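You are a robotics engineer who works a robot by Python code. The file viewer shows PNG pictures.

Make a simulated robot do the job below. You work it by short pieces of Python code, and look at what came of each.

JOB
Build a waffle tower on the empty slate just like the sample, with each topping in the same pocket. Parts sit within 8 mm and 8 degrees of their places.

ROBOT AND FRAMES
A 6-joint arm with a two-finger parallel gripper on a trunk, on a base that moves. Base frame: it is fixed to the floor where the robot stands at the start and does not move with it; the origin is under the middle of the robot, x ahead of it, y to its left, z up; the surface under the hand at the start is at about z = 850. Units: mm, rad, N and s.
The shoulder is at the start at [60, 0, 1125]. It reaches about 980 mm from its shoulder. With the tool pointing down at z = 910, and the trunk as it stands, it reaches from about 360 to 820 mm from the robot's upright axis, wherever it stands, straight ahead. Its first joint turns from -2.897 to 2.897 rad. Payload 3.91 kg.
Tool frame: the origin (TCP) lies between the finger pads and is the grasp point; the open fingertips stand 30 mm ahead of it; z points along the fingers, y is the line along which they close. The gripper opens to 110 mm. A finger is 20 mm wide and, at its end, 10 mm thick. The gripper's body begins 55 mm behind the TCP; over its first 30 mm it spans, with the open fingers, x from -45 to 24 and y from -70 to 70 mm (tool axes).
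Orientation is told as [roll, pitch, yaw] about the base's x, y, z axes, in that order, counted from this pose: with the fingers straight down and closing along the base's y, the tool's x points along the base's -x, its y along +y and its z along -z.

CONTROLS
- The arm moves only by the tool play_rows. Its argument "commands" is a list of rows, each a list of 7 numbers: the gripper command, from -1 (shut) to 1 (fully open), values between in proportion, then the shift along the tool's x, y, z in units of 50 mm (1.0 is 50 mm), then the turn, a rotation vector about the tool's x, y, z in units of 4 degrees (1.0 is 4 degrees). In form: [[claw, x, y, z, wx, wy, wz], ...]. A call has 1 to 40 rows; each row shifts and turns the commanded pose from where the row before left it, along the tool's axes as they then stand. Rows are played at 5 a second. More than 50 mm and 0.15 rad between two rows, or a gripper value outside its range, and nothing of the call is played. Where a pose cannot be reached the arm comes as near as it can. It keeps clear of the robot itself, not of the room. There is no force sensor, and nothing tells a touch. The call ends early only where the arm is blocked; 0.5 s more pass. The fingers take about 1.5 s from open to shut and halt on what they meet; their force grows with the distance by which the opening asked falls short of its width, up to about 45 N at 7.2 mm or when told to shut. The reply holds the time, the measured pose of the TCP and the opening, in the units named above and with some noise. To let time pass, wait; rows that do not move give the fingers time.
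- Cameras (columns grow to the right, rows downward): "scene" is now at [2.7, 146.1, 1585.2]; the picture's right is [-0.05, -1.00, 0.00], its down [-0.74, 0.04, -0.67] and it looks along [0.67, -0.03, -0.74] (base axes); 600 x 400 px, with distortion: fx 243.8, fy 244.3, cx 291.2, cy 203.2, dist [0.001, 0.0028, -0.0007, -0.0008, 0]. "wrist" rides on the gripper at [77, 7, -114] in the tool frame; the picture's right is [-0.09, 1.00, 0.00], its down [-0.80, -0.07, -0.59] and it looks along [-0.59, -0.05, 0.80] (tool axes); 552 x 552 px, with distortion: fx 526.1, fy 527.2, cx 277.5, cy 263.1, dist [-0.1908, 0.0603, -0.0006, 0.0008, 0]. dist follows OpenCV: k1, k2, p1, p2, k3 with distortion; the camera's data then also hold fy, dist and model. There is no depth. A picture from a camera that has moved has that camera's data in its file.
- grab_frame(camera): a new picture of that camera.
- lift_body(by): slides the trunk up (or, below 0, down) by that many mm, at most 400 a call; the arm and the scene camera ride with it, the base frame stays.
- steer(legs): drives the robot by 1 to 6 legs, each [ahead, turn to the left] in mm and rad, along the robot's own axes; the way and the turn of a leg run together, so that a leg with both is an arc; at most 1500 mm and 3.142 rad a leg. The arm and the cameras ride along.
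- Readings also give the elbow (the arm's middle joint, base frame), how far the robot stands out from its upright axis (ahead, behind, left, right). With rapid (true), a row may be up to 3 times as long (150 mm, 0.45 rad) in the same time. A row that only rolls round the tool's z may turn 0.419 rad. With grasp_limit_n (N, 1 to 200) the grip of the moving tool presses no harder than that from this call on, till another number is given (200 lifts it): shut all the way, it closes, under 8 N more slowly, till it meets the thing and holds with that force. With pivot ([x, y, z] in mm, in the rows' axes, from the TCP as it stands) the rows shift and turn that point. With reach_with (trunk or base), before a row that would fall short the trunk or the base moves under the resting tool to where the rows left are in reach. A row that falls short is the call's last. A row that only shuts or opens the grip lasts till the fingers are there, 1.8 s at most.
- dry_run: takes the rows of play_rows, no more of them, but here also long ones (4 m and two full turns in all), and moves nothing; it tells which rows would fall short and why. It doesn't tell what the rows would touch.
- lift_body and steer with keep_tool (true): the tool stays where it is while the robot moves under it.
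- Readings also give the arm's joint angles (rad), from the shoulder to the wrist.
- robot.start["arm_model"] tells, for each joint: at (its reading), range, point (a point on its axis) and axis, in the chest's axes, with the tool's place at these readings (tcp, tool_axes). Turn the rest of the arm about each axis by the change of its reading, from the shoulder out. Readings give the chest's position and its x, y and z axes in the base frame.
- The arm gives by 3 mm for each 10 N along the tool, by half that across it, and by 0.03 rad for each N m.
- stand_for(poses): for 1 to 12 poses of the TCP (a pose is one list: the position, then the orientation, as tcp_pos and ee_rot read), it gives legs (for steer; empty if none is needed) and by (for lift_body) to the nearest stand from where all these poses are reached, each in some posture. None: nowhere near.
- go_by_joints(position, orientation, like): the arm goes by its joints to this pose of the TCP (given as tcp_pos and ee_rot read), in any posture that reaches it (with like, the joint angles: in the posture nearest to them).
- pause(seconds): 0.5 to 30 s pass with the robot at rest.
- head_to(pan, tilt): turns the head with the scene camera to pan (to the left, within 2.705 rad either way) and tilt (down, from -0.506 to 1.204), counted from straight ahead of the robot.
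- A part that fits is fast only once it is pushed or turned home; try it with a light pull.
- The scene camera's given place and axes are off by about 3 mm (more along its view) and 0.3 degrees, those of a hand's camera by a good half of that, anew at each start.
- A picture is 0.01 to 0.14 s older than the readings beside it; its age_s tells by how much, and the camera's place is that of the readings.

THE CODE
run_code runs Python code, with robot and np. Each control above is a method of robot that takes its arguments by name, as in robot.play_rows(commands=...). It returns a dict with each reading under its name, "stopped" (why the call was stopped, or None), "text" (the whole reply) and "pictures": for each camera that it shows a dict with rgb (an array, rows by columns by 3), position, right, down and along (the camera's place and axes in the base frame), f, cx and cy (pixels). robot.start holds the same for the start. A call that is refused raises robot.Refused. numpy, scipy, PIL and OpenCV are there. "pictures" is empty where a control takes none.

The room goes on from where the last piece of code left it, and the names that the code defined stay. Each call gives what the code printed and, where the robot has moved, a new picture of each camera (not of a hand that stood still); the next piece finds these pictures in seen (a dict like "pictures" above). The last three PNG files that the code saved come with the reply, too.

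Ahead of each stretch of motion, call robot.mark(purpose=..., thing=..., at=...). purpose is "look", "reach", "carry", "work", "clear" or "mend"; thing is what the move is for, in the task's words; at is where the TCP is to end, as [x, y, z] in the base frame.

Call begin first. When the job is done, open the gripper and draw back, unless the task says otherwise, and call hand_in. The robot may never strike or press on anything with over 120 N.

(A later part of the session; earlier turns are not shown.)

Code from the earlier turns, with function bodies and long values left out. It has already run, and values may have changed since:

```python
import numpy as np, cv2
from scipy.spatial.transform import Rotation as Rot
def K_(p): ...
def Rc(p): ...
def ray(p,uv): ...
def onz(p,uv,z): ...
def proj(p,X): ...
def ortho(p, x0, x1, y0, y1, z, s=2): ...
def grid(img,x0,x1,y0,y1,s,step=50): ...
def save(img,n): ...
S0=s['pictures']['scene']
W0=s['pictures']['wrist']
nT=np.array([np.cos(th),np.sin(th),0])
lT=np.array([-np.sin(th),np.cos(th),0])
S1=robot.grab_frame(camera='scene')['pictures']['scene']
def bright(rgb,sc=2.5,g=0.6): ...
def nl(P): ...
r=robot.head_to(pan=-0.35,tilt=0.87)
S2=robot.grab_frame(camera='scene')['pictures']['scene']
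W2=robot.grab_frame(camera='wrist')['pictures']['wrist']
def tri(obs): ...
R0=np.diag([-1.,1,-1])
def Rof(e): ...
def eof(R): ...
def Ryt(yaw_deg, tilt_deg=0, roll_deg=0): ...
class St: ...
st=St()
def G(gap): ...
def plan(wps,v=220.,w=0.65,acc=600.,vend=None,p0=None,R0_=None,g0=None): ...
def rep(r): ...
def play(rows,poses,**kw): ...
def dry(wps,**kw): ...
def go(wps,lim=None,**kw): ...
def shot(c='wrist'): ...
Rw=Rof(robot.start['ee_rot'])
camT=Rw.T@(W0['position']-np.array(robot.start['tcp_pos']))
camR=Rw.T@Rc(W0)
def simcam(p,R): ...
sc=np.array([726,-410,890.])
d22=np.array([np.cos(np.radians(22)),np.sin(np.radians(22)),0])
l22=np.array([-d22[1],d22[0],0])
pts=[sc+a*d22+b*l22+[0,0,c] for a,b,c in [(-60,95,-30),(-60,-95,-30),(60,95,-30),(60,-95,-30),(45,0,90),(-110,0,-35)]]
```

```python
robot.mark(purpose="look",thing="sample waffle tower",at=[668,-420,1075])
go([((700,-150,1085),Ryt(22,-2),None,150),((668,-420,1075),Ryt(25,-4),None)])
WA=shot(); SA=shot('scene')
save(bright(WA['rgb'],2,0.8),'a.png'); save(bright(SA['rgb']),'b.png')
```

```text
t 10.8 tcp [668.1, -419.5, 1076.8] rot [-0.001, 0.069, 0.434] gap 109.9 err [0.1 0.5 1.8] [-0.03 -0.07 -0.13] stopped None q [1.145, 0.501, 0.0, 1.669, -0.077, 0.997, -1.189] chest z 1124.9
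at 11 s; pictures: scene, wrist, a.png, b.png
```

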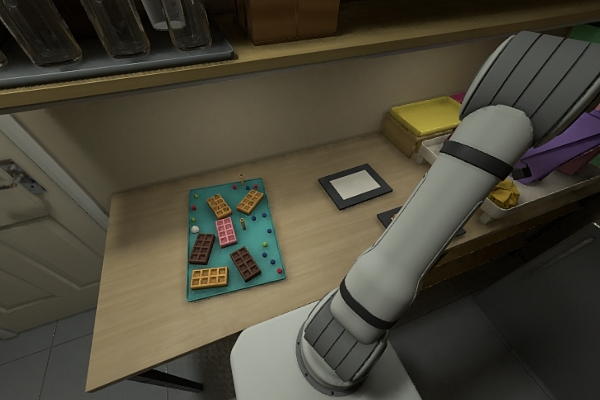

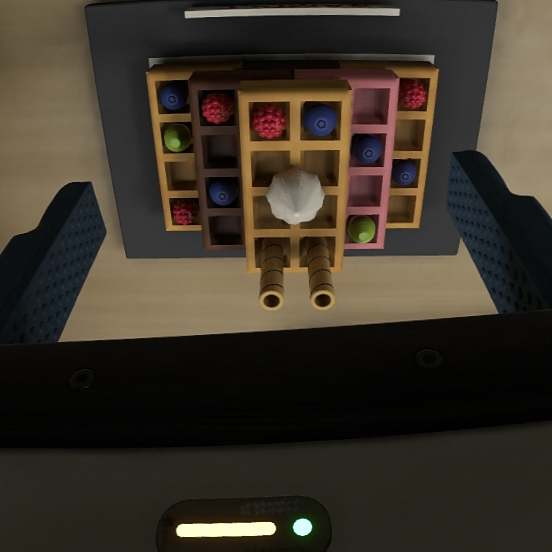

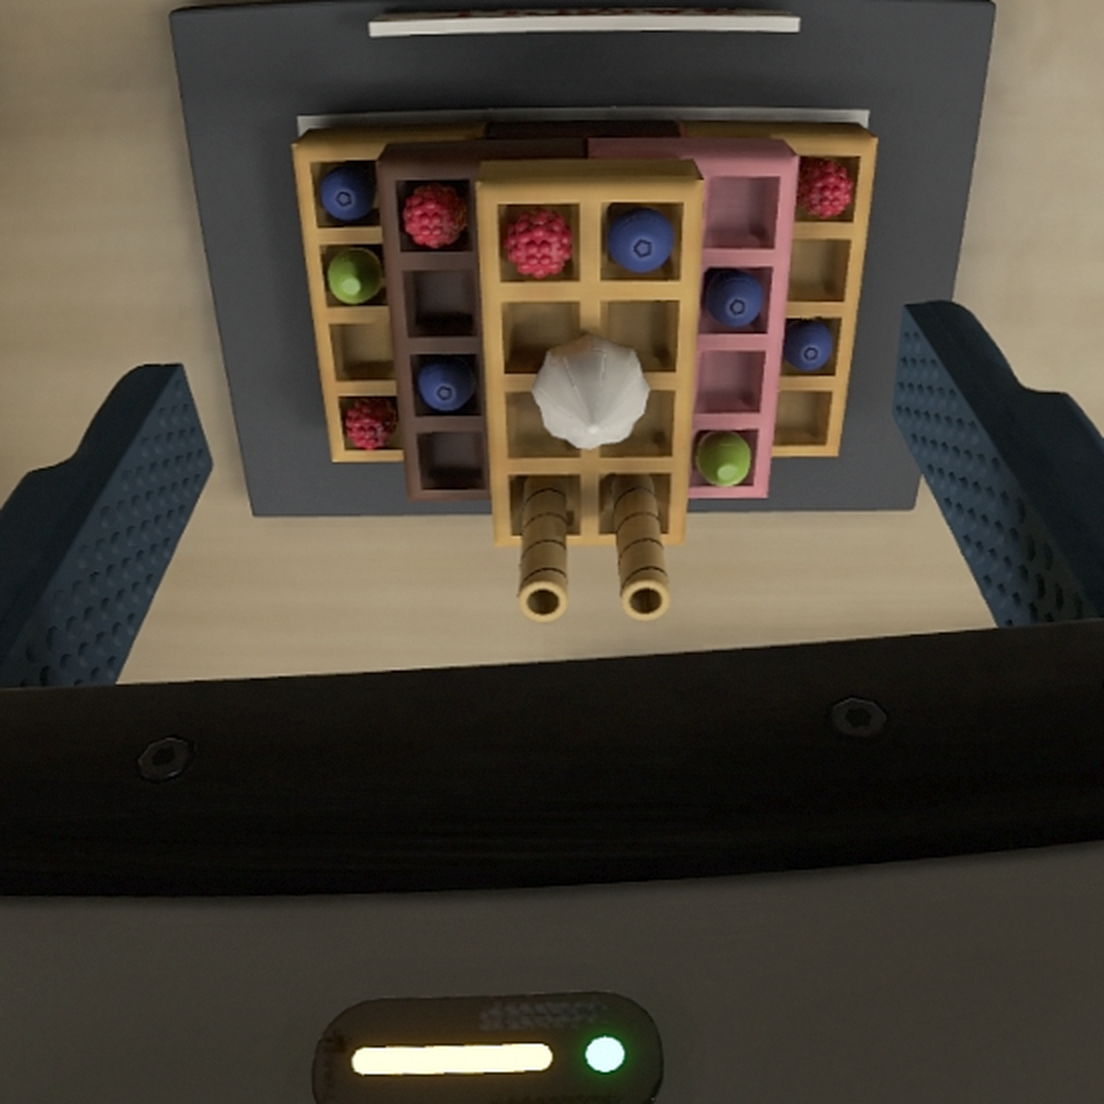

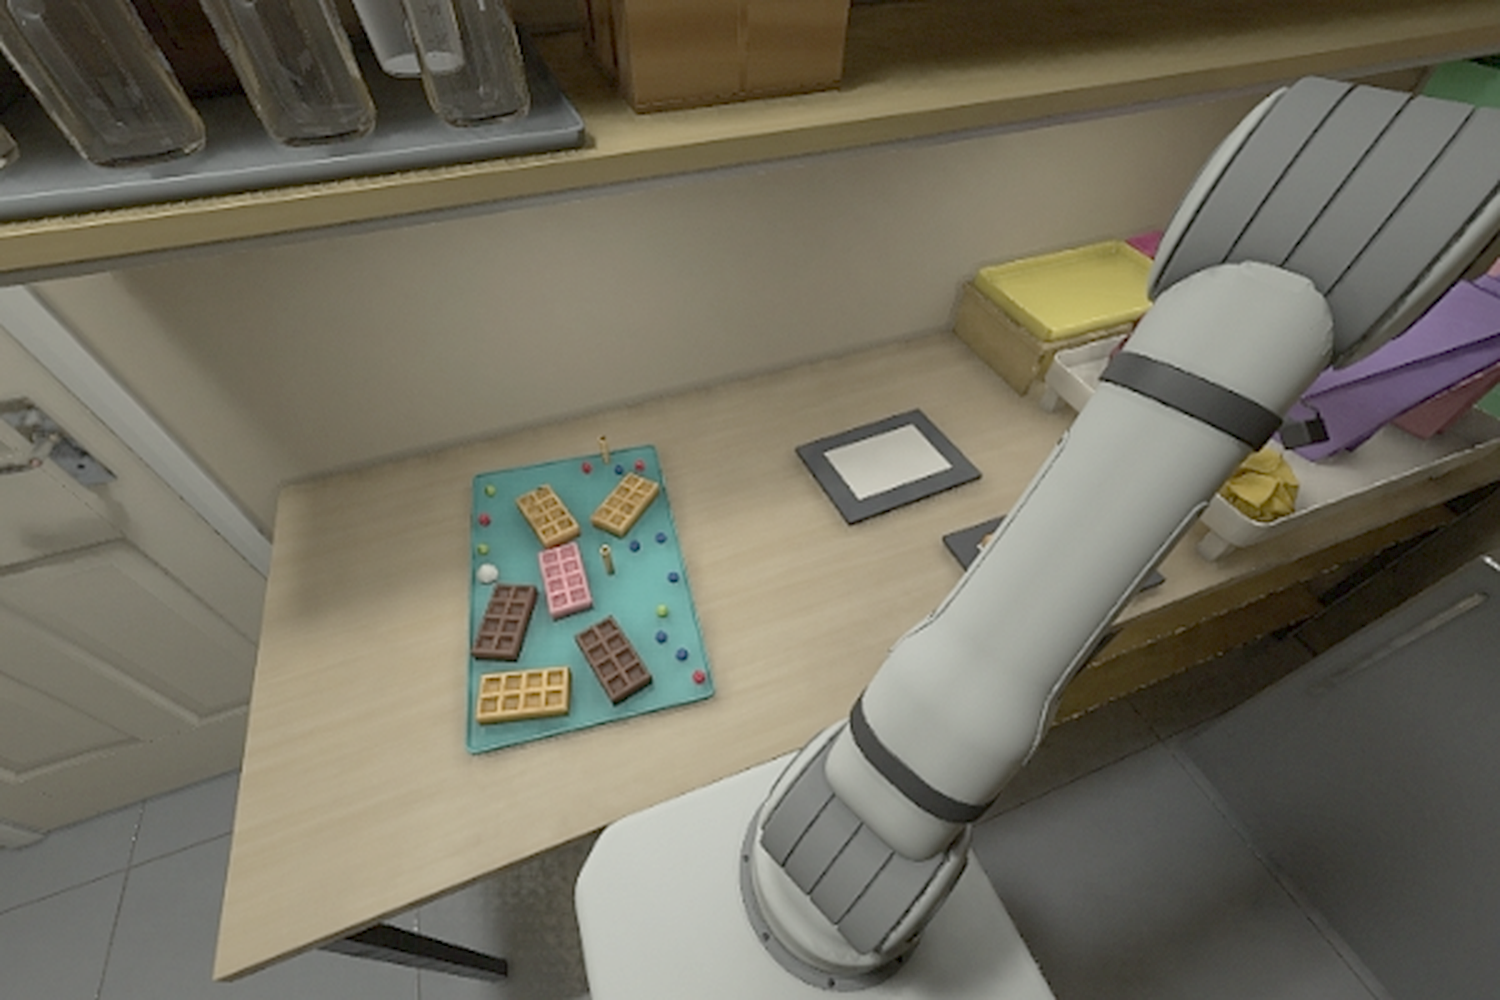

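```python
def zoom(p,u0,v0,u1,v1,sc=5,g=0.8,step=10,marks=None):
    M=np.array([[sc,0,-u0*sc],[0,sc,-v0*sc]],float)
    a=cv2.warpAffine(p['rgb'],M,(int((u1-u0)*sc),int((v1-v0)*sc)),flags=cv2.INTER_CUBIC)
    a=np.clip((a/255.)**g*255,0,255).astype(np.uint8)
    for u in range(int(np.ceil(u0/step))*step,int(u1),step):
        x=int((u-u0)*sc); cv2.line(a,(x,0),(x,6),(255,255,0),1)
        if u%(2*step)==0: cv2.putText(a,str(u),(x-10,18),0,0.35,(255,255,0),1)
    for v in range(int(np.ceil(v0/step))*step,int(v1),step):
        y=int((v-v0)*sc); cv2.line(a,(0,y),(6,y),(255,255,0),1)
        if v%(2*step)==0: cv2.putText(a,str(v),(8,y+4),0,0.35,(255,255,0),1)
    if marks is not None:
        for m in marks: cv2.drawMarker(a,(int(round((m[0]-u0)*sc)),int(round((m[1]-v0)*sc))),(0,255,255),cv2.MARKER_CROSS,9,1)
    return a
save(zoom(WA,140,40,450,320,4,0.7),'a.png')
save(grid(ortho(SA,780,1050,-380,0,858,3),780,1050,-380,0,3,50),'b.png')
save(zoom(W2,280,0,552,340,4,0.8),'c.png')
```

```text
at 11 s; pictures: a.png, b.png, c.png
```

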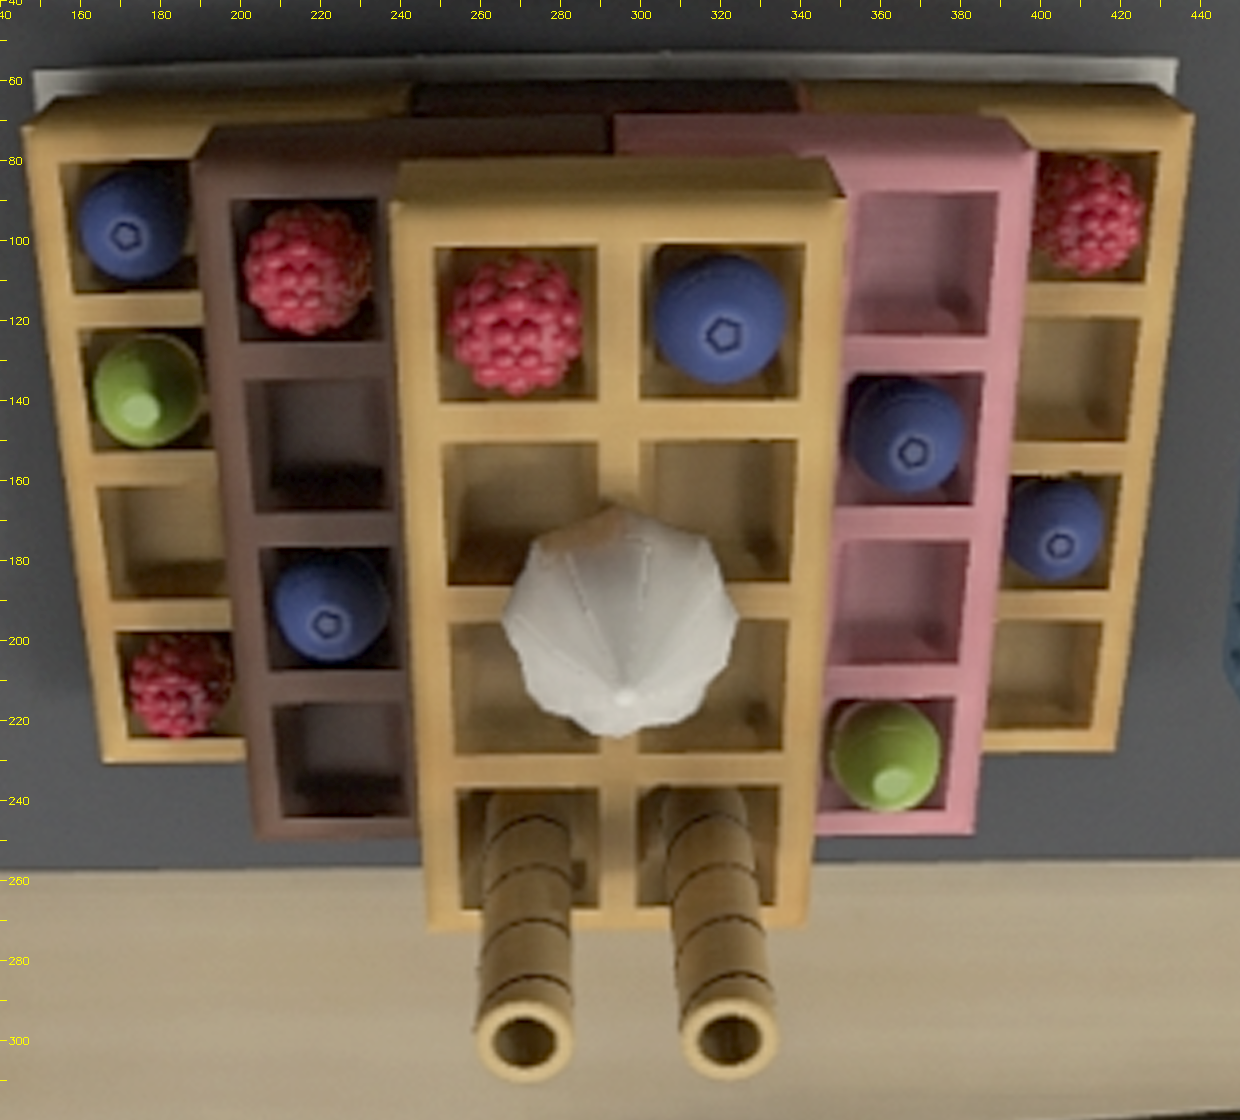

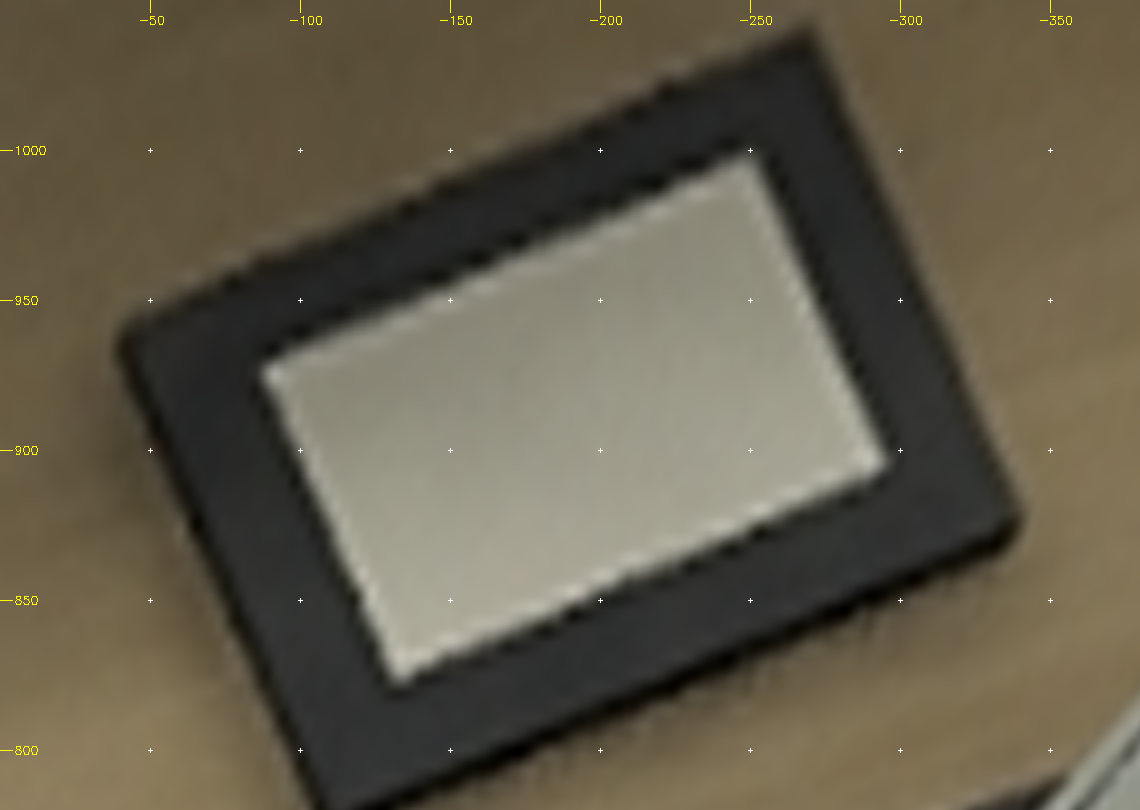

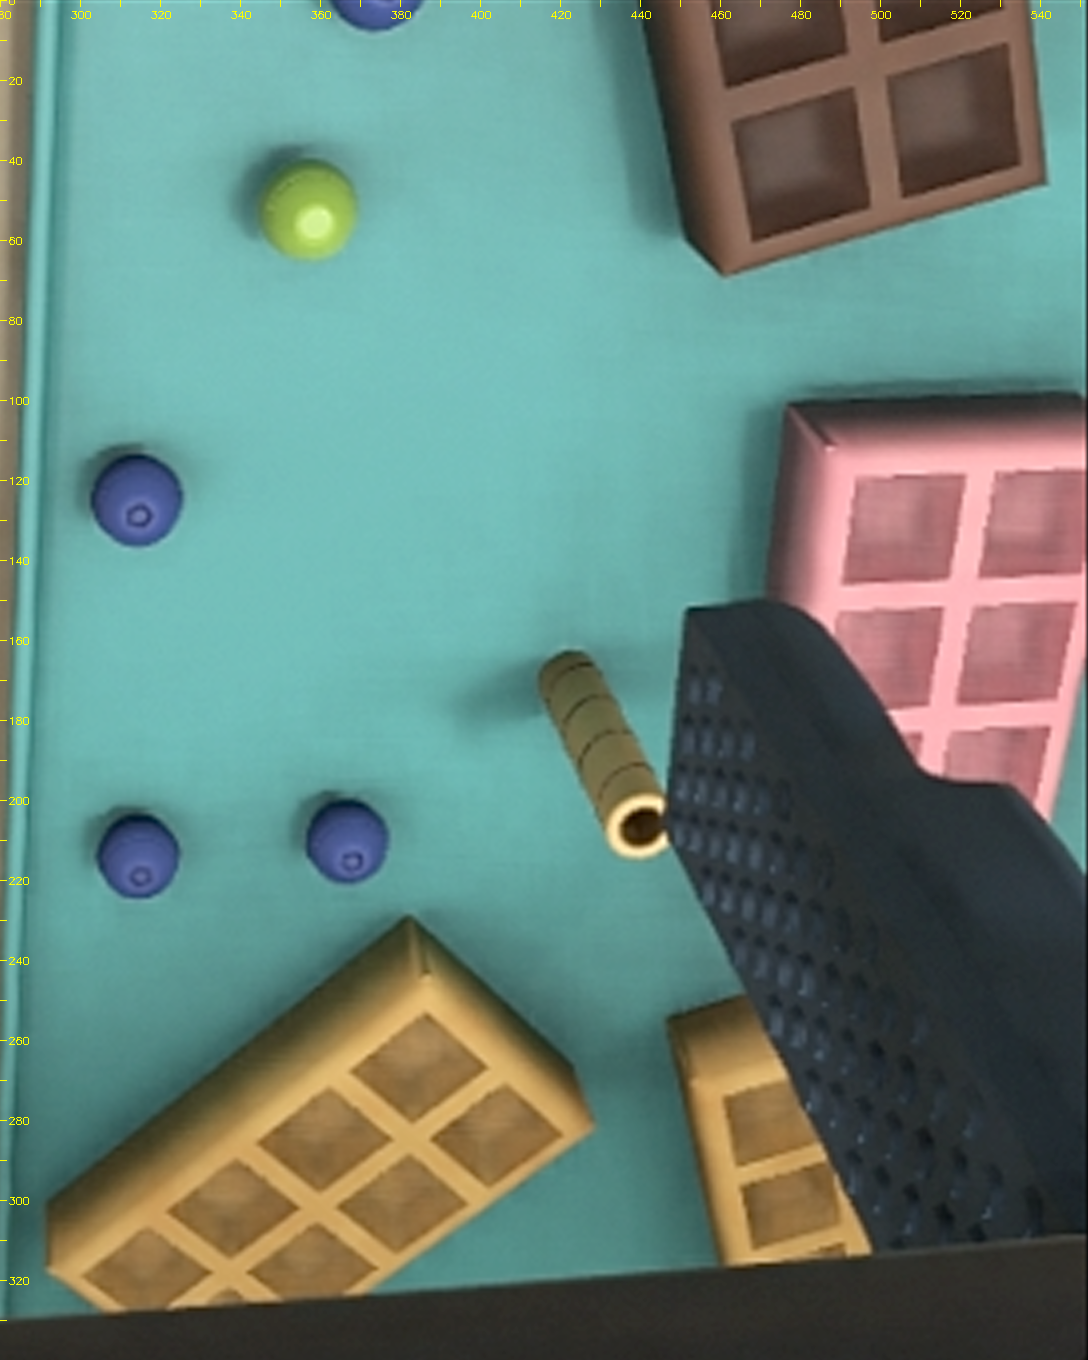

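```python
from scipy.optimize import least_squares
def zp(x,y,u0=140,v0=40,sc=4): return (u0+x/sc,v0+y/sc)
# (a: -1 front,+1 back ; b in waffle widths, + = robot's left ; layer top)
obs=[(-1,-1.5,1,zp(23,128)),(-1,1.5,1,zp(1193,113)),(1,-1.5,1,zp(102,763)),(1,1.5,1,zp(1115,751)),
(-1,-1,2,zp(192,162)),(-1,1,2,zp(1036,150)),(1,-1,2,zp(254,838)),(1,1,2,zp(974,833)),
(-1,-.5,3,zp(390,201)),(-1,.5,3,zp(846,197)),(1,-.5,3,zp(428,931)),(1,.5,3,zp(808,928)),
(-1,-1.5,0,zp(55,99)),(-1,1.5,0,zp(1153,86)),(-1,-1,1,zp(213,127)),(-1,1,1,zp(1005,117)),(-1,-.5,2,zp(402,159)),(-1,.5,2,zp(826,156))]
def W2B(c,yaw,a,b,z): return np.array([c[0]+a*np.cos(yaw)-b*np.sin(yaw),c[1]+a*np.sin(yaw)+b*np.cos(yaw),z])
for z0 in (854,858,862):
    f=lambda x:np.concatenate([proj(WA,W2B(x[:2],x[2],a*x[3]/2,b*x[4],z0+k*x[5]))[0]-uv for a,b,k,uv in obs])
    o=least_squares(f,[714,-400,.38,108,56,20]); print(z0,o.x.round(3),np.abs(o.fun).max().round(2))
    x=o.x
    def loc(uv,z):
        P=onz(WA,uv,z)[:,:2]-x[:2]; c,s_=np.cos(x[2]),np.sin(x[2]); return np.c_[P[:,0]*c+P[:,1]*s_,-P[:,0]*s_+P[:,1]*c].round(1)
    if z0==858:
        print('paper',loc([zp(33,71),zp(1176,59)],z0))
        print('slate',loc([(85,6),(497,0.5),(126,258),(458,254)],z0))
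        print('pockets',loc([zp(434,246),zp(597,244),zp(641,243),zp(804,242),zp(441,403),zp(598,401),zp(443,444),zp(462,911),zp(600,910),zp(637,910),zp(777,908)],z0+3*x[5]))
        for z in (950,960,970,980): print('sticks',z,loc([zp(524,1041),zp(729,1039),zp(476,1041),zp(573,1041)],z))
        for z in (930,940,950,960): print('cream',z,loc([zp(626,698),zp(503,620),zp(737,620)],z))
        for dz in (-5,0,5,10,15): print('blue',dz,loc([zp(724,336),zp(719,319),zp(653,319),zp(785,319)],z0+3*x[5]+dz))
print(onz(SA,np.array([(826,456),(912,424),(953,466),(859,500)])/2.5,858))
```

```text
854 [ 7.11973e+02 -3.93535e+02  3.63000e-01  1.08360e+02  5.81910e+01
  2.57800e+01] 1.44
858 [ 7.10683e+02 -3.94091e+02  3.63000e-01  1.07090e+02  5.75090e+01
  2.54770e+01] 1.44
paper [[-57.7 -90.3]
 [-57.5  89.7]]
slate [[ -91.9 -126.6]
 [ -92.1  126.1]
 [  90.4 -127.8]
 [  89.7  127.2]]
pockets [[-48.  -22.8]
 [-47.9  -2.4]
 [-48.    3.1]
 [-48.   23.4]
 [-27.3 -22.7]
 [-27.3  -2.4]
 [-21.7 -22.7]
 [ 50.8 -22.9]
 [ 50.9  -2.5]
 [ 50.9   3. ]
 [ 50.8  23.7]]
sticks 950 [[ 63.2 -13.7]
 [ 63.2  16. ]
 [ 63.1 -20.7]
 [ 63.3  -6.6]]
sticks 960 [[ 55.8 -13.4]
 [ 55.8  15.1]
 [ 55.7 -20.1]
 [ 55.9  -6.6]]
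sticks 970 [[ 48.4 -13. ]
 [ 48.4  14.2]
 [ 48.3 -19.4]
 [ 48.5  -6.5]]
sticks 980 [[ 41.  -12.7]
 [ 41.   13.4]
 [ 40.9 -18.8]
 [ 41.1  -6.5]]
cream 930 [[ 18.1   1.4]
 [  5.8 -15.7]
 [  6.2  16.7]]
cream 940 [[ 13.    1.1]
 [  1.1 -15.3]
 [  1.5  15.9]]
cream 950 [[  7.8   0.9]
 [ -3.6 -14.9]
 [ -3.2  15.1]]
cream 960 [[  2.7   0.6]
 [ -8.2 -14.5]
 [ -7.9  14.2]]
blue -5 [[-34.2  14. ]
 [-36.5  13.3]
 [-36.6   4.8]
 [-36.5  21.9]]
blue 0 [[-35.8  13.7]
 [-38.1  13. ]
 [-38.1   4.6]
 [-38.   21.4]]
blue 5 [[-37.4  13.3]
 [-39.6  12.6]
 [-39.7   4.4]
 [-39.6  20.9]]
blue 10 [[-39.   12.9]
 [-41.1  12.3]
 [-41.2   4.2]
 [-41.1  20.3]]
blue 15 [[-40.6  12.6]
 [-42.7  11.9]
 [-42.7   4. ]
 [-42.6  19.8]]
862 [ 7.09393e+02 -3.94647e+02  3.63000e-01  1.05820e+02  5.68270e+01
  2.51750e+01] 1.44
[[ 917.74084807  -91.51544367  858.        ]
 [ 996.38026943 -251.61483488  858.        ]
 [ 893.53090479 -299.00635804  858.        ]
 [ 820.03904516 -132.96729284  858.        ]]
at 11 s; pictures: none, as the robot has not moved
```

```python
robot.mark(purpose="look",thing="empty slate, on the way to the first waffle",at=[825,-220,1045])
go([((750,-320,1070),None,None,100),((825,-220,1045),Ryt(26,0),None)])
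WB=shot()
save(zoom(WB,60,40,500,340,3,0.8),'a.png')
```

```text
t 12.9 tcp [824.3, -219.2, 1043.8] rot [-0.002, 0.001, 0.452] gap 109.9 err [-0.7  0.8 -1.2] [-0.13  0.   -0.1 ] stopped None q [0.709, 0.569, 0.0, 1.646, -0.002, 0.923, -0.812] chest z 1124.9
at 13 s; pictures: scene, wrist, a.png
```

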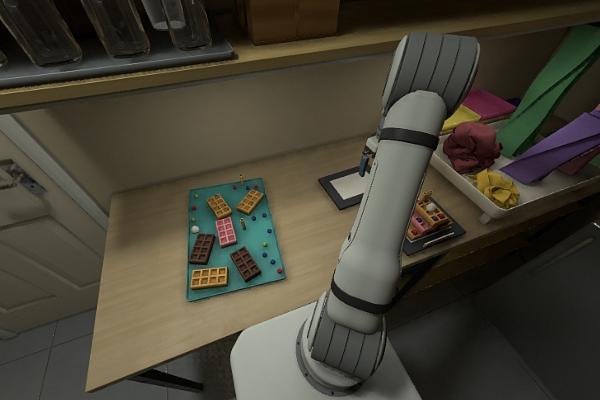

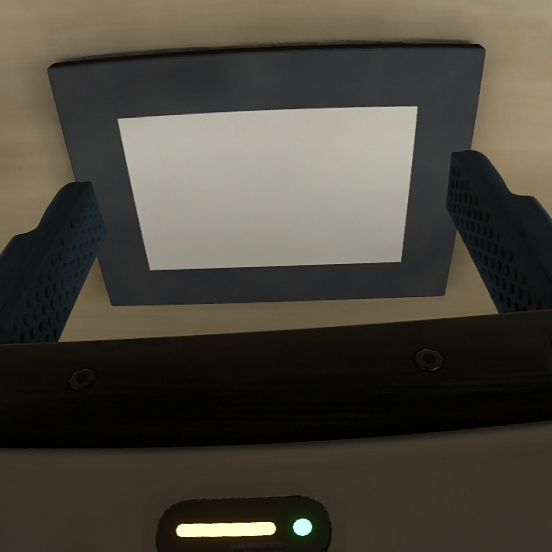

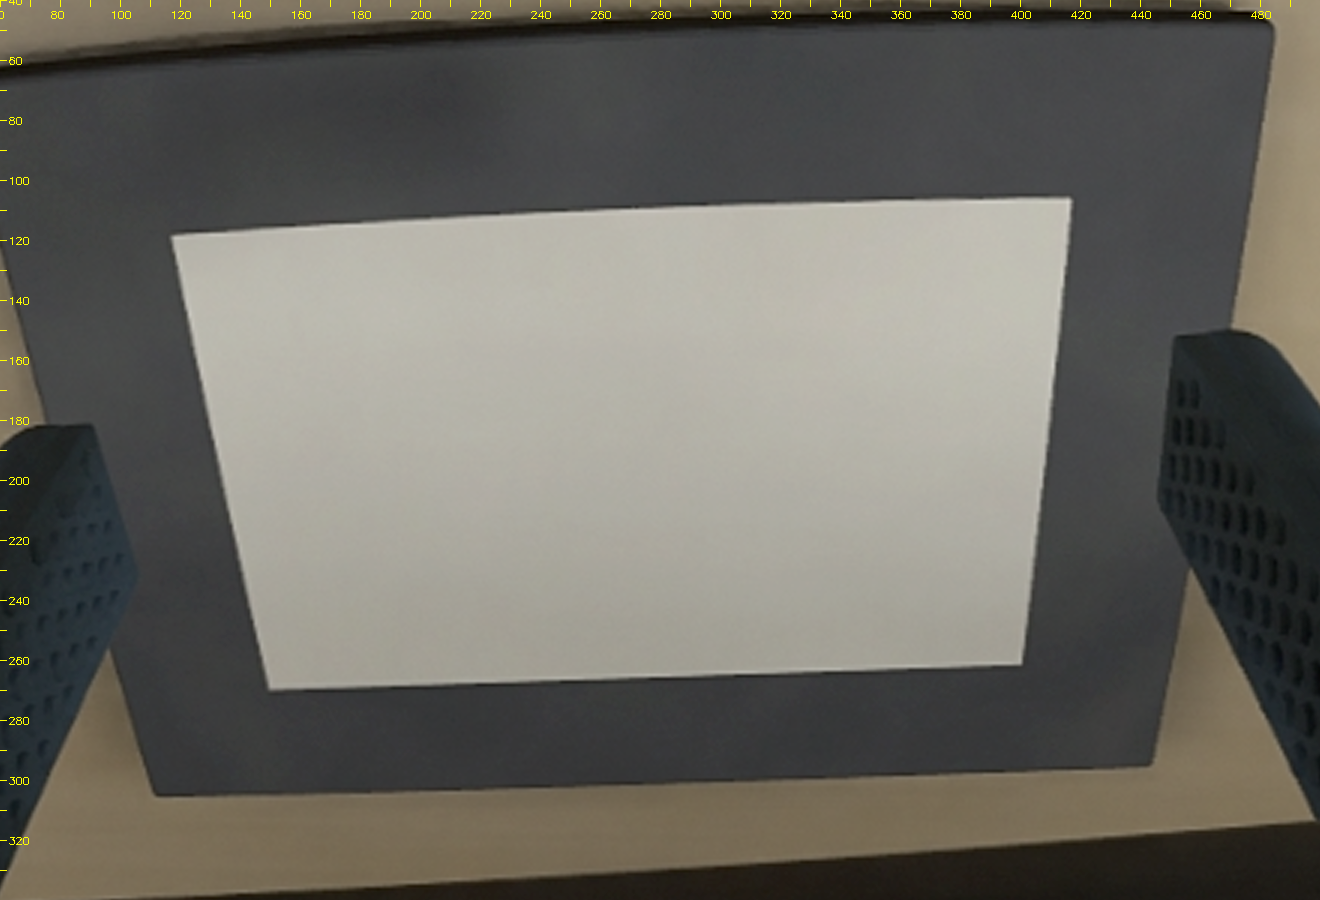

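```python
pc=[zp(171,235.5,60,40,3),zp(1072,197.5,60,40,3),zp(1022,665,60,40,3),zp(269,690.5,60,40,3)]
for z in (854,858,862):
    P=onz(WB,pc,z); print(z,P.mean(0).round(1),[round(np.linalg.norm(P[i]-P[(i+1)%4]),1) for i in range(4)],[round(np.degrees(np.arctan2(*(P[j]-P[i])[1::-1])),2) for i,j in((0,1),(3,2),(0,3),(1,2))])
# fingertip corners in tool frame
TC=simcam([0,0,0],np.eye(3))
ft=[zp(93,425,60,40,3),zp(138,578,60,40,3),zp(1174,337,60,40,3),zp(1158,500,60,40,3)]
print(onz(TC,ft,30).round(1))
print(proj(TC,[[10,-55,30],[-10,-55,30],[10,55,30],[-10,55,30]]).round(1),np.array(ft).round(1))
save(grid(ortho(SA,420,980,70,510,879,2),420,980,70,510,2,50),'a.png')
```

```text
854 [ 911.9 -189.3  854. ] [np.float64(183.0), np.float64(116.5), np.float64(183.2), np.float64(116.6)] [np.float64(113.32), np.float64(113.37), np.float64(23.25), np.float64(23.32)]
858 [ 909.8 -190.1  858. ] [np.float64(180.6), np.float64(114.9), np.float64(180.8), np.float64(115.1)] [np.float64(113.32), np.float64(113.37), np.float64(23.25), np.float64(23.32)]
862 [ 907.7 -190.8  862. ] [np.float64(178.2), np.float64(113.4), np.float64(178.4), np.float64(113.6)] [np.float64(113.32), np.float64(113.37), np.float64(23.25), np.float64(23.32)]
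[[  6.7 -57.4  30. ]
 [-12.5 -57.8  30. ]
 [  6.6  54.2  30. ]
 [-12.5  54.2  30. ]]
[[ 95.3 171.5]
 [111.8 225.7]
 [455.  141.9]
 [449.1 199.7]] [[ 91.  181.7]
 [106.  232.7]
 [451.3 152.3]
 [446.  206.7]]
at 13 s; pictures: a.png
```

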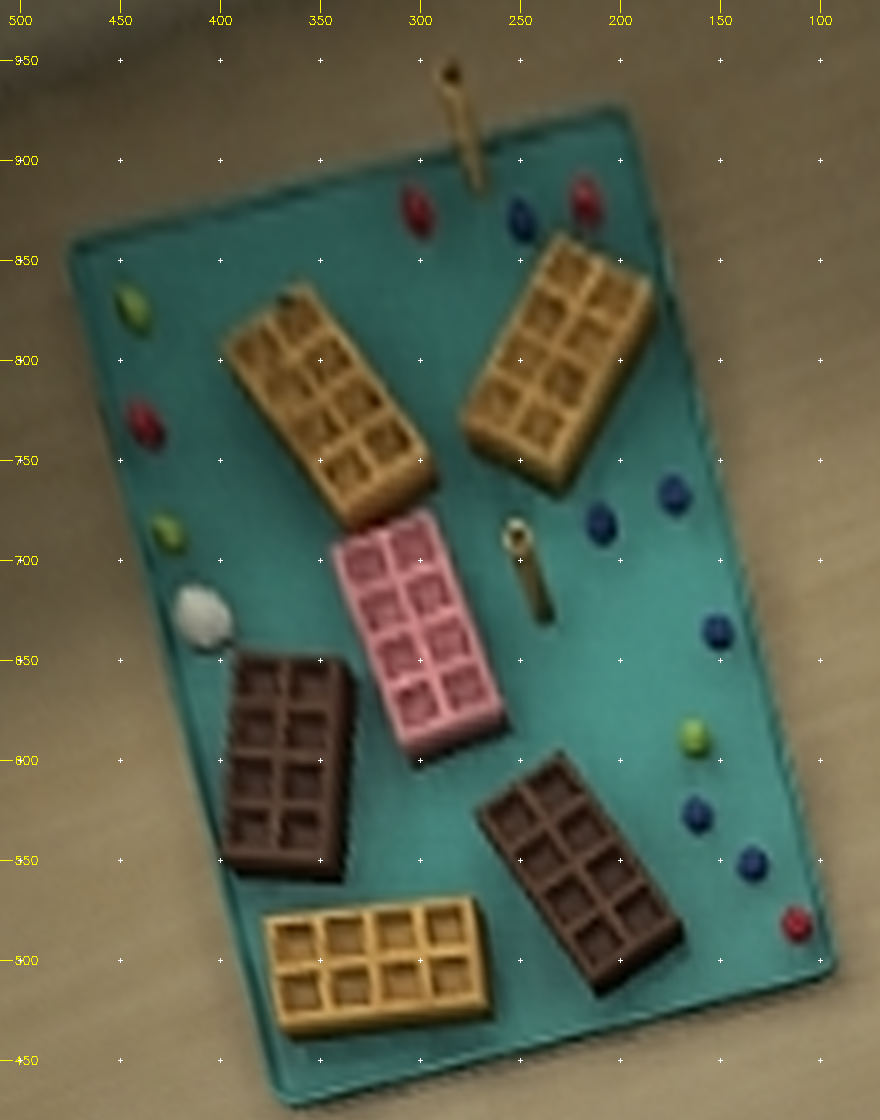

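```python
def dvec(deg): return np.array([np.cos(np.radians(deg)),np.sin(np.radians(deg)),0])
cA=np.array([544.5,220.5,0]); yA=34.6
hv=cA-12*dvec(yA)+[0,0,950]
wps=[((610,150,1000),Ryt(32),90,120),(hv,Ryt(yA),80)]
d=dry(wps+[(cA+[0,0,890],None,None)])
if 'every row' in d['text']:
    robot.mark(purpose="reach",thing="chocolate waffle for the bottom middle",at=[544,220,890])
    go(wps)
    WC=shot(); save(zoom(WC,0,0,552,350,2.2,0.7),'a.png')
```

```text
17 every row is in reach
t 16.6 tcp [533.7, 214.4, 950.2] rot [-0.002, -0.003, 0.6] gap 79.8 err [-0.9  0.7  0.2] [ 0.   -0.21 -0.22] stopped None q [-0.424, 0.34, 0.0, 2.447, -0.007, 0.353, 0.178] chest z 1124.9
at 17 s; pictures: scene, wrist, a.png
```

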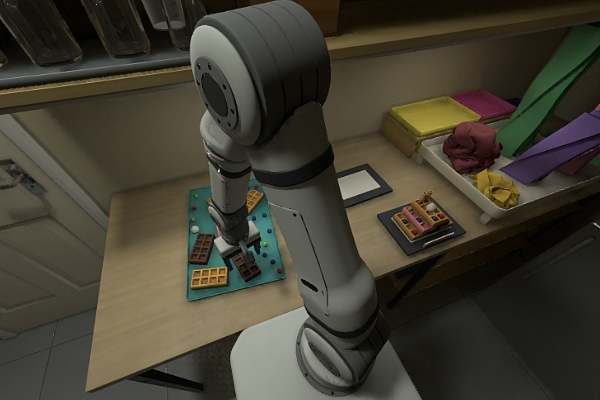

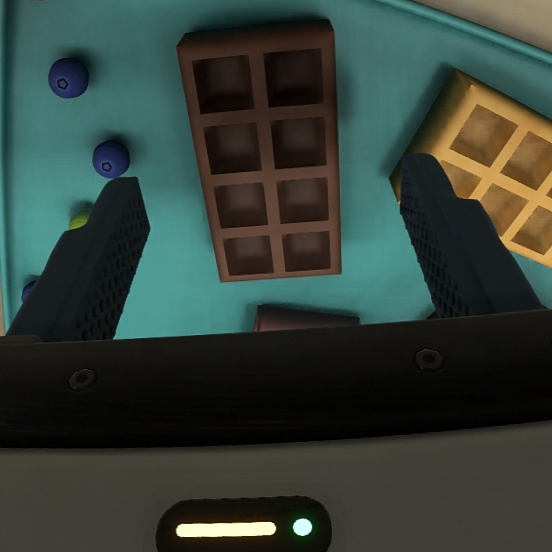

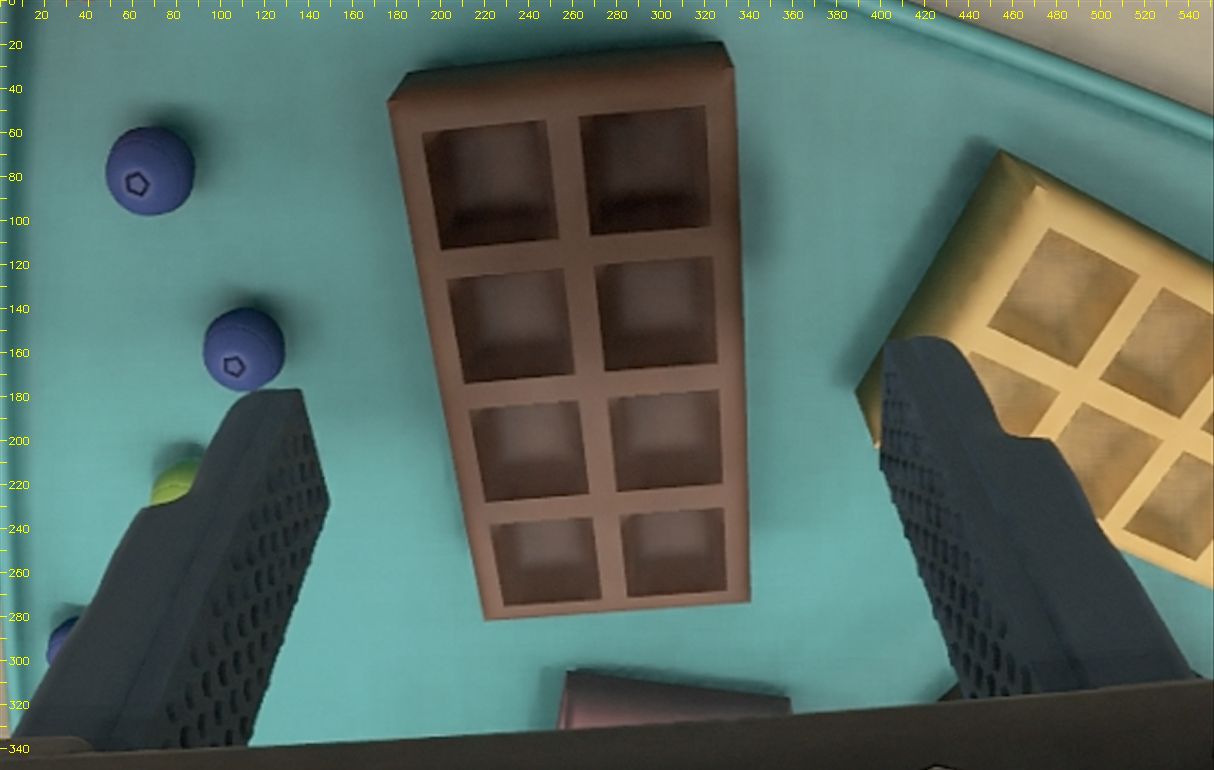

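```python
from scipy.ndimage import map_coordinates, gaussian_filter
DIM=dict(L=107.,W=56.6,P=25.6,Q=20.4)
def wedges(D=None,outer=True):
    D=D or DIM; L,W,P,Q=D['L'],D['W'],D['P'],D['Q']; E=[]
    # (a,b,na,nb,kind)
    if outer:
        for t in np.linspace(-.42,.42,14):
            for s_ in(-1,1): E.append((t*L,s_*W/2,0,1,0))
        for t in np.linspace(-.4,.4,8):
            for s_ in(-1,1): E.append((s_*L/2,t*W,1,0,0))
    for i in range(4):
        for j in range(2):
            a0=(i-1.5)*P; b0=(j-.5)*P
            for t in(-.3,0,.3):
                for s_ in(-1,1):
                    E.append((a0+t*Q,b0+s_*Q/2,0,1,1)); E.append((a0+s_*Q/2,b0+t*Q,1,0,1))
    return np.array(E)
def toW(x,ab,z):
    c,s_=np.cos(x[2]),np.sin(x[2]); return np.c_[x[0]+ab[:,0]*c-ab[:,1]*s_,x[1]+ab[:,0]*s_+ab[:,1]*c,np.full(len(ab),z)]
def gmask(gap):
    m=np.ones((552,552),np.uint8)
    cv2.fillPoly(m,[np.array([(0,338),(552,303),(552,552),(0,552)])],0)
    for sg in(-1,1):
        for (t,z0,z1) in((12,5,30),(22,-60,8)):
            pts=[[x-1.5,sg*(gap/2+y)-1.5,z-2] for x in(-11,11) for y in(-1,t) for z in(z0,z1+1)]
            cv2.fillConvexPoly(m,cv2.convexHull(proj(TC,pts).astype(np.int32)),0)
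    return m
def edgepts(p,x,z,E,rng,mask=None,thr=2.0):
    im=gaussian_filter(np.sqrt(p['rgb'].astype(float))*16,(0.7,0.7,0))
    U=proj(p,toW(x,E[:,:2],z)); Tn=proj(p,toW(x,E[:,:2]+np.c_[E[:,3],-E[:,2]],z))-U
    Tn/=np.linalg.norm(Tn,axis=1)[:,None]; N=np.c_[-Tn[:,1],Tn[:,0]]
    ts=np.arange(-rng-1,rng+1.01,0.25); out=[]
    for k in range(len(E)):
        u=U[k]
        if not(3<u[0]<im.shape[1]-4 and 3<u[1]<im.shape[0]-4): continue
        if mask is not None and not mask[int(u[1]),int(u[0])]: continue
        pr=0
        for o in(-1.5,0,1.5):
            q=u+ts[:,None]*N[k]+o*Tn[k]
            pr=pr+np.stack([map_coordinates(im[...,c],[q[:,1],q[:,0]],order=1,mode='nearest') for c in range(3)],1)/3
        g=np.linalg.norm(pr[4:]-pr[:-4],axis=1); tt=ts[2:-2]
        i=np.argmax(g)
        if g[i]<thr or i<2 or i>len(g)-3: continue
        w=np.clip(g[max(0,i-4):i+5]-0.6*g[i],0,None); t=(w*tt[max(0,i-4):i+5]).sum()/w.sum()
        out.append((k,u+t*N[k],N[k]))
    return np.array([o[0] for o in out]),np.array([o[1] for o in out]),np.array([o[2] for o in out])
def fitw(p,x0,z,gap=None,outer=False,freez=False,rngs=(6,4,2.5,2),mask=None,verbose=True):
    x=np.array([x0[0],x0[1],np.radians(x0[2]),z],float); E=wedges(outer=outer)
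    m=gmask(gap) if gap is not None else None
    if mask is not None: m=mask if m is None else m*mask
    for rg in rngs:
        k,uv,N=edgepts(p,x,x[3],E,rg,m)
        def f(y):
            return ((proj(p,toW(y,E[k,:2],y[3] if freez else z))-uv)*N).sum(1)
        o=least_squares(f,x if freez else x[:3],loss='cauchy',f_scale=0.6); x[:len(o.x)]=o.x
    res=f(x)
    if verbose: print('fit',x[:2].round(2),round(np.degrees(x[2]),2),'z',round(x[3],2),'n',len(k),'inl',(abs(res)<0.8).sum(),'med',np.median(abs(res)).round(2))
    return np.array([x[0],x[1],np.degrees(x[2]),x[3]]),(k,uv,N)
def wmarks(p,w):
    E=wedges(); return proj(p,toW([w[0],w[1],np.radians(w[2])],E[:,:2],w[3]))
cn=np.array([(389,101),(734,68),(751,601),(485,620)])/2.2
P=onz(WC,cn,879); print(P.mean(0),[round(np.linalg.norm(P[i]-P[(i+1)%4]),1) for i in range(4)])
c0=P.mean(0); y0=np.degrees(np.arctan2(*((P[2]+P[3]-P[0]-P[1])[1::-1]))); print(y0)
for z in (875,879,883):
    c=onz(WC,cn,z).mean(0)
    w,_=fitw(WC,[c[0],c[1],y0],z,gap=80)
    print('  W2 corners',onz(W2,[zp(723,275,280,0,4),zp(1047,183,280,0,4)],z).round(1)[:,:2].tolist(),' WC',onz(WC,cn[[3,2]],z).round(1)[:,:2].tolist())
wA,_=fitw(WC,[c0[0],c0[1],y0],879,gap=80,freez=True)
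for a,b in((zp(723,275,280,0,4),cn[3]),(zp(1047,183,280,0,4),cn[2]),((374,-3),np.array((244,349))/2.2)): print(tri([(W2,a),(WC,b)]))
save(zoom(WC,150,0,380,300,4,0.6,marks=wmarks(WC,wA)),'a.png')
```

```text
[549.05117307 219.45435149 879.        ] [np.float64(54.4), np.float64(104.4), np.float64(54.6), np.float64(104.7)]
34.48640185097671
fit [551.93 220.76] 34.48 z 875.0 n 96 inl 92 med 0.34
  W2 corners [[609.2, 226.6], [578.0, 272.1]]  WC [[610.7, 227.7], [579.0, 273.5]]
fit [550.19 219.89] 34.48 z 879.0 n 96 inl 64 med 0.67
  W2 corners [[608.5, 225.0], [577.7, 269.9]]  WC [[607.7, 226.6], [576.6, 271.5]]
fit [547.6  218.45] 34.45 z 883.0 n 69 inl 36 med 0.36
  W2 corners [[607.8, 223.3], [577.4, 267.7]]  WC [[604.6, 225.5], [574.2, 269.5]]
fit [551.33 220.46] 34.49 z 876.43 n 96 inl 96 med 0.08
(array([609.05600472, 226.55208606, 876.76393518]), [0.6, 0.6])
(array([577.99935322, 272.18128076, 876.24243183]), [0.7, 0.7])
(array([585.78300868, 160.29889827, 858.23669358]), [0.1, 0.1])
at 17 s; pictures: a.png
```

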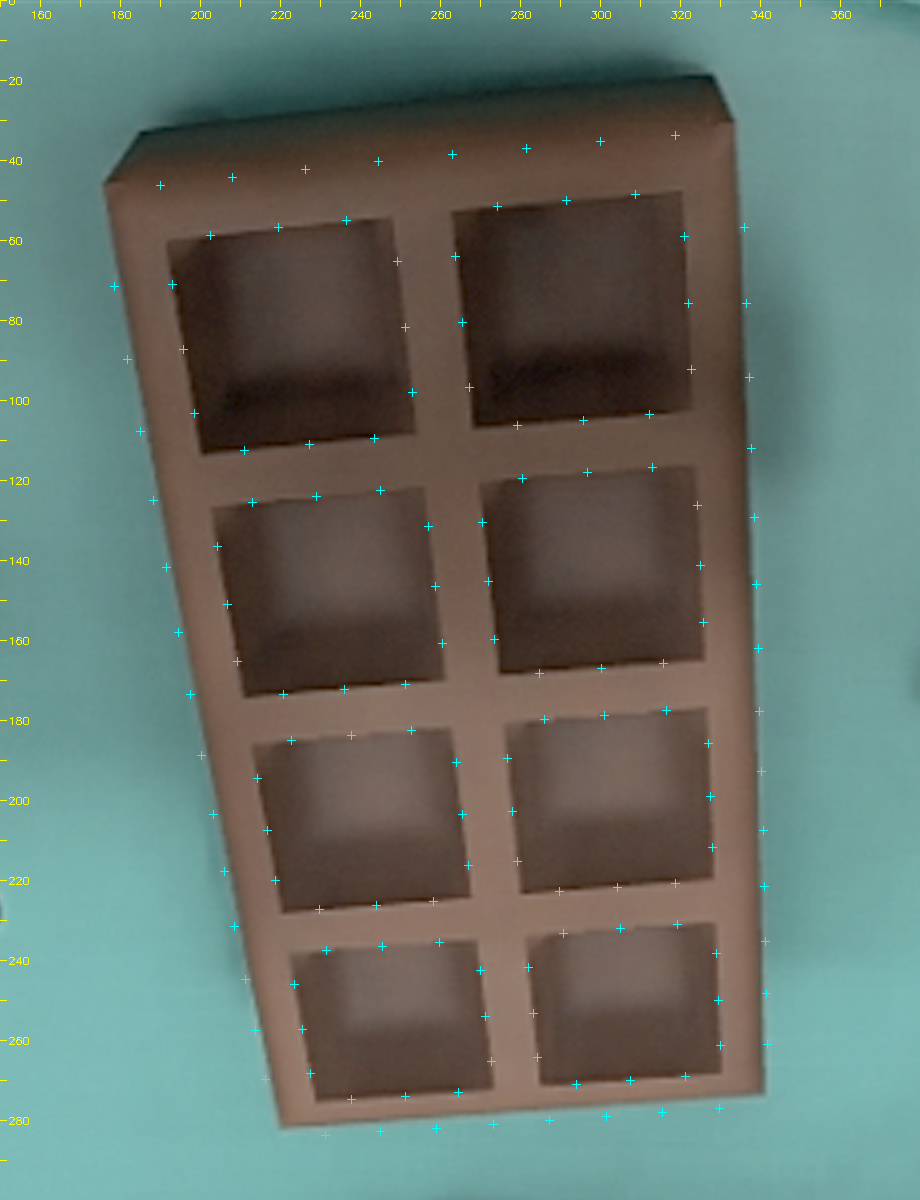

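```python
a=np.vstack([np.hstack([zoom(WB,70,165,130,245,8,0.5),zoom(WB,420,140,480,220,8,0.5)]),np.hstack([zoom(WC,110,165,170,245,8,0.5),zoom(WC,380,140,440,220,8,0.5)])])
save(a,'a.png')
for z in (850,852,854):
    P=onz(WC,np.array([(407,73),(723,42)])/2.2,z); d=P-[wA[0],wA[1],0]; print(z,(d@dvec(wA[2])).round(1),(d@dvec(wA[2]+90)).round(1))
P=onz(WC,cn,wA[3]); d=P-[wA[0],wA[1],0]; print('top',(d@dvec(wA[2])).round(1),(d@dvec(wA[2]+90)).round(1))
# sample waffles
x=[710.7,-394.1,0.363]
wt,_=fitw(WA,[x[0],x[1],20.8],934.4,freez=True,rngs=(3,2,1.5))
for k,b in((1,1.5),(1,-1.5),(2,1),(2,-1),(3,.5),(3,-.5)):
    uvs=[o[3] for o in obs if o[2]==k and o[1]==b]
    d=onz(WA,uvs,wt[3]-(3-k)*25.2)-[wt[0],wt[1],0]; print(k,b,(d@dvec(wt[2])).round(1),(d@dvec(wt[2]+90)).round(1))
```

```text
850 [-53.  -53.1] [-28.7  28.2]
852 [-53.4 -53.5] [-28.3  28.1]
854 [-53.8 -53.9] [-27.9  27.9]
top [-54.2 -54.1  51.7  51.9] [-27.3  27.9  28.  -27.4]
fit [ 710.56 -393.99] 20.72 z 937.4 n 82 inl 80 med 0.15
1 1.5 [-55.   50.8] [84.7 84.9]
1 -1.5 [-54.6  51.3] [-85.6 -86.1]
2 1 [-54.8  51.6] [56.4 56.7]
2 -1 [-54.3  51.3] [-56.5 -56.8]
3 0.5 [-54.4  52.5] [27.9 28. ]
3 -0.5 [-54.4  52.4] [-28.  -27.9]
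at 17 s; pictures: a.png
```

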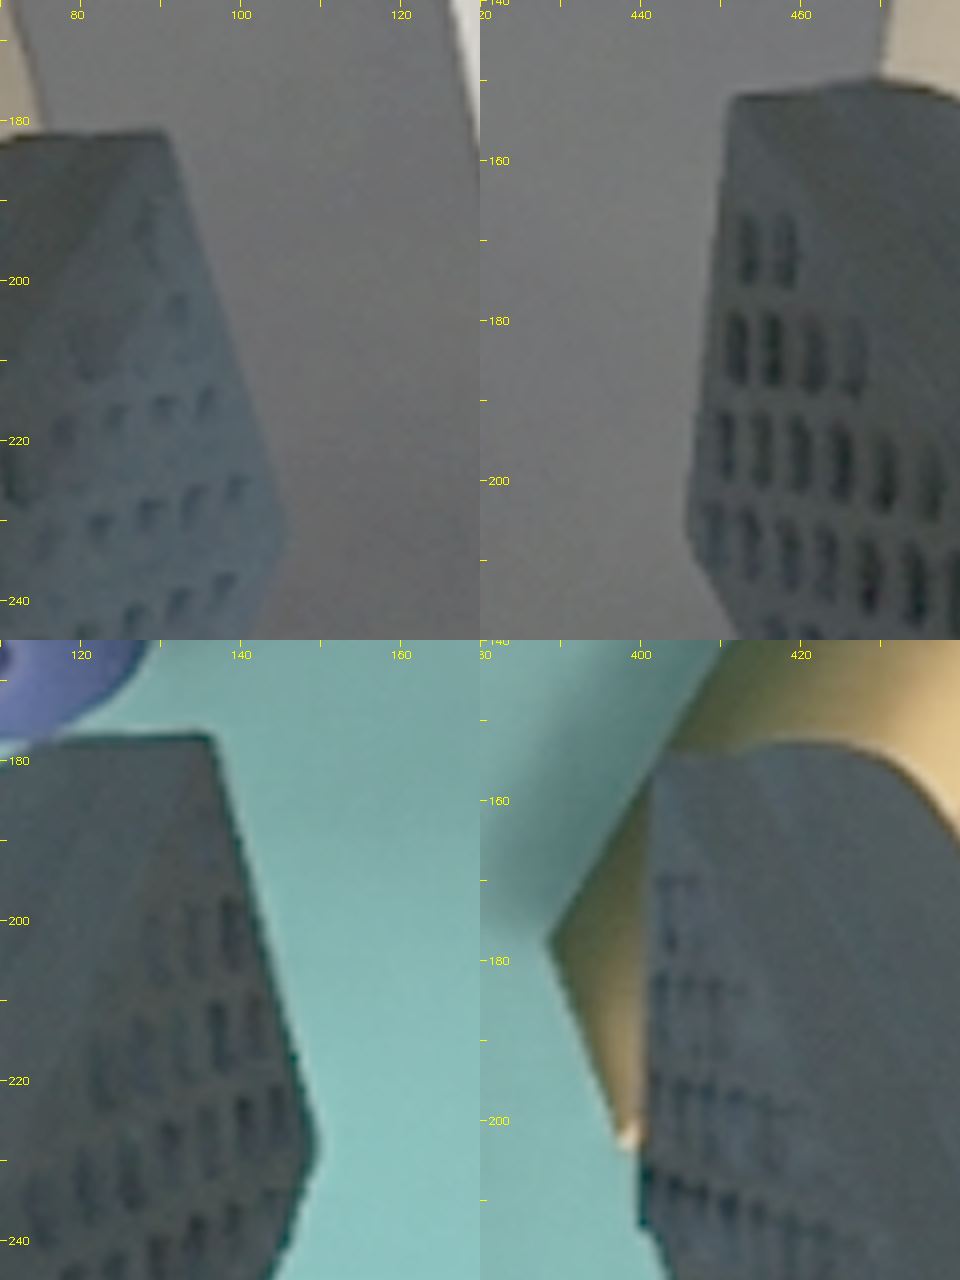

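```python
f1=[(90.9,181.3),(106.3,231),(451.4,152),(445.7,206.5)]; f2=[(136.7,176.7),(150,228),(401.5,154),(399.7,211)]
for z in (26,28,30):
    a=onz(TC,f1,z); b=onz(TC,f2,z)
    print(z,a[:,:2].round(2).tolist(),b[:,:2].round(2).tolist(),'gaps',(a[2:,1]-a[:2,1]).round(2),(b[2:,1]-b[:2,1]).round(2))
```

```text
26 [[8.78, -55.6], [-9.39, -55.68], [8.67, 52.88], [-9.98, 52.82]] [[8.73, -40.93], [-9.68, -40.98], [9.01, 37.93], [-10.48, 38.18]] gaps [108.48 108.49] [78.86 79.16]
28 [[7.81, -56.49], [-10.62, -56.58], [7.7, 53.54], [-11.21, 53.47]] [[7.76, -41.62], [-10.91, -41.67], [8.05, 38.37], [-11.72, 38.62]] gaps [110.03 110.04] [79.99 80.29]
30 [[6.85, -57.39], [-11.85, -57.47], [6.73, 54.19], [-12.45, 54.12]] [[6.79, -42.31], [-12.14, -42.35], [7.08, 38.81], [-12.97, 39.07]] gaps [111.58 111.59] [81.11 81.42]
at 17 s; pictures: none, as the robot has not moved
```

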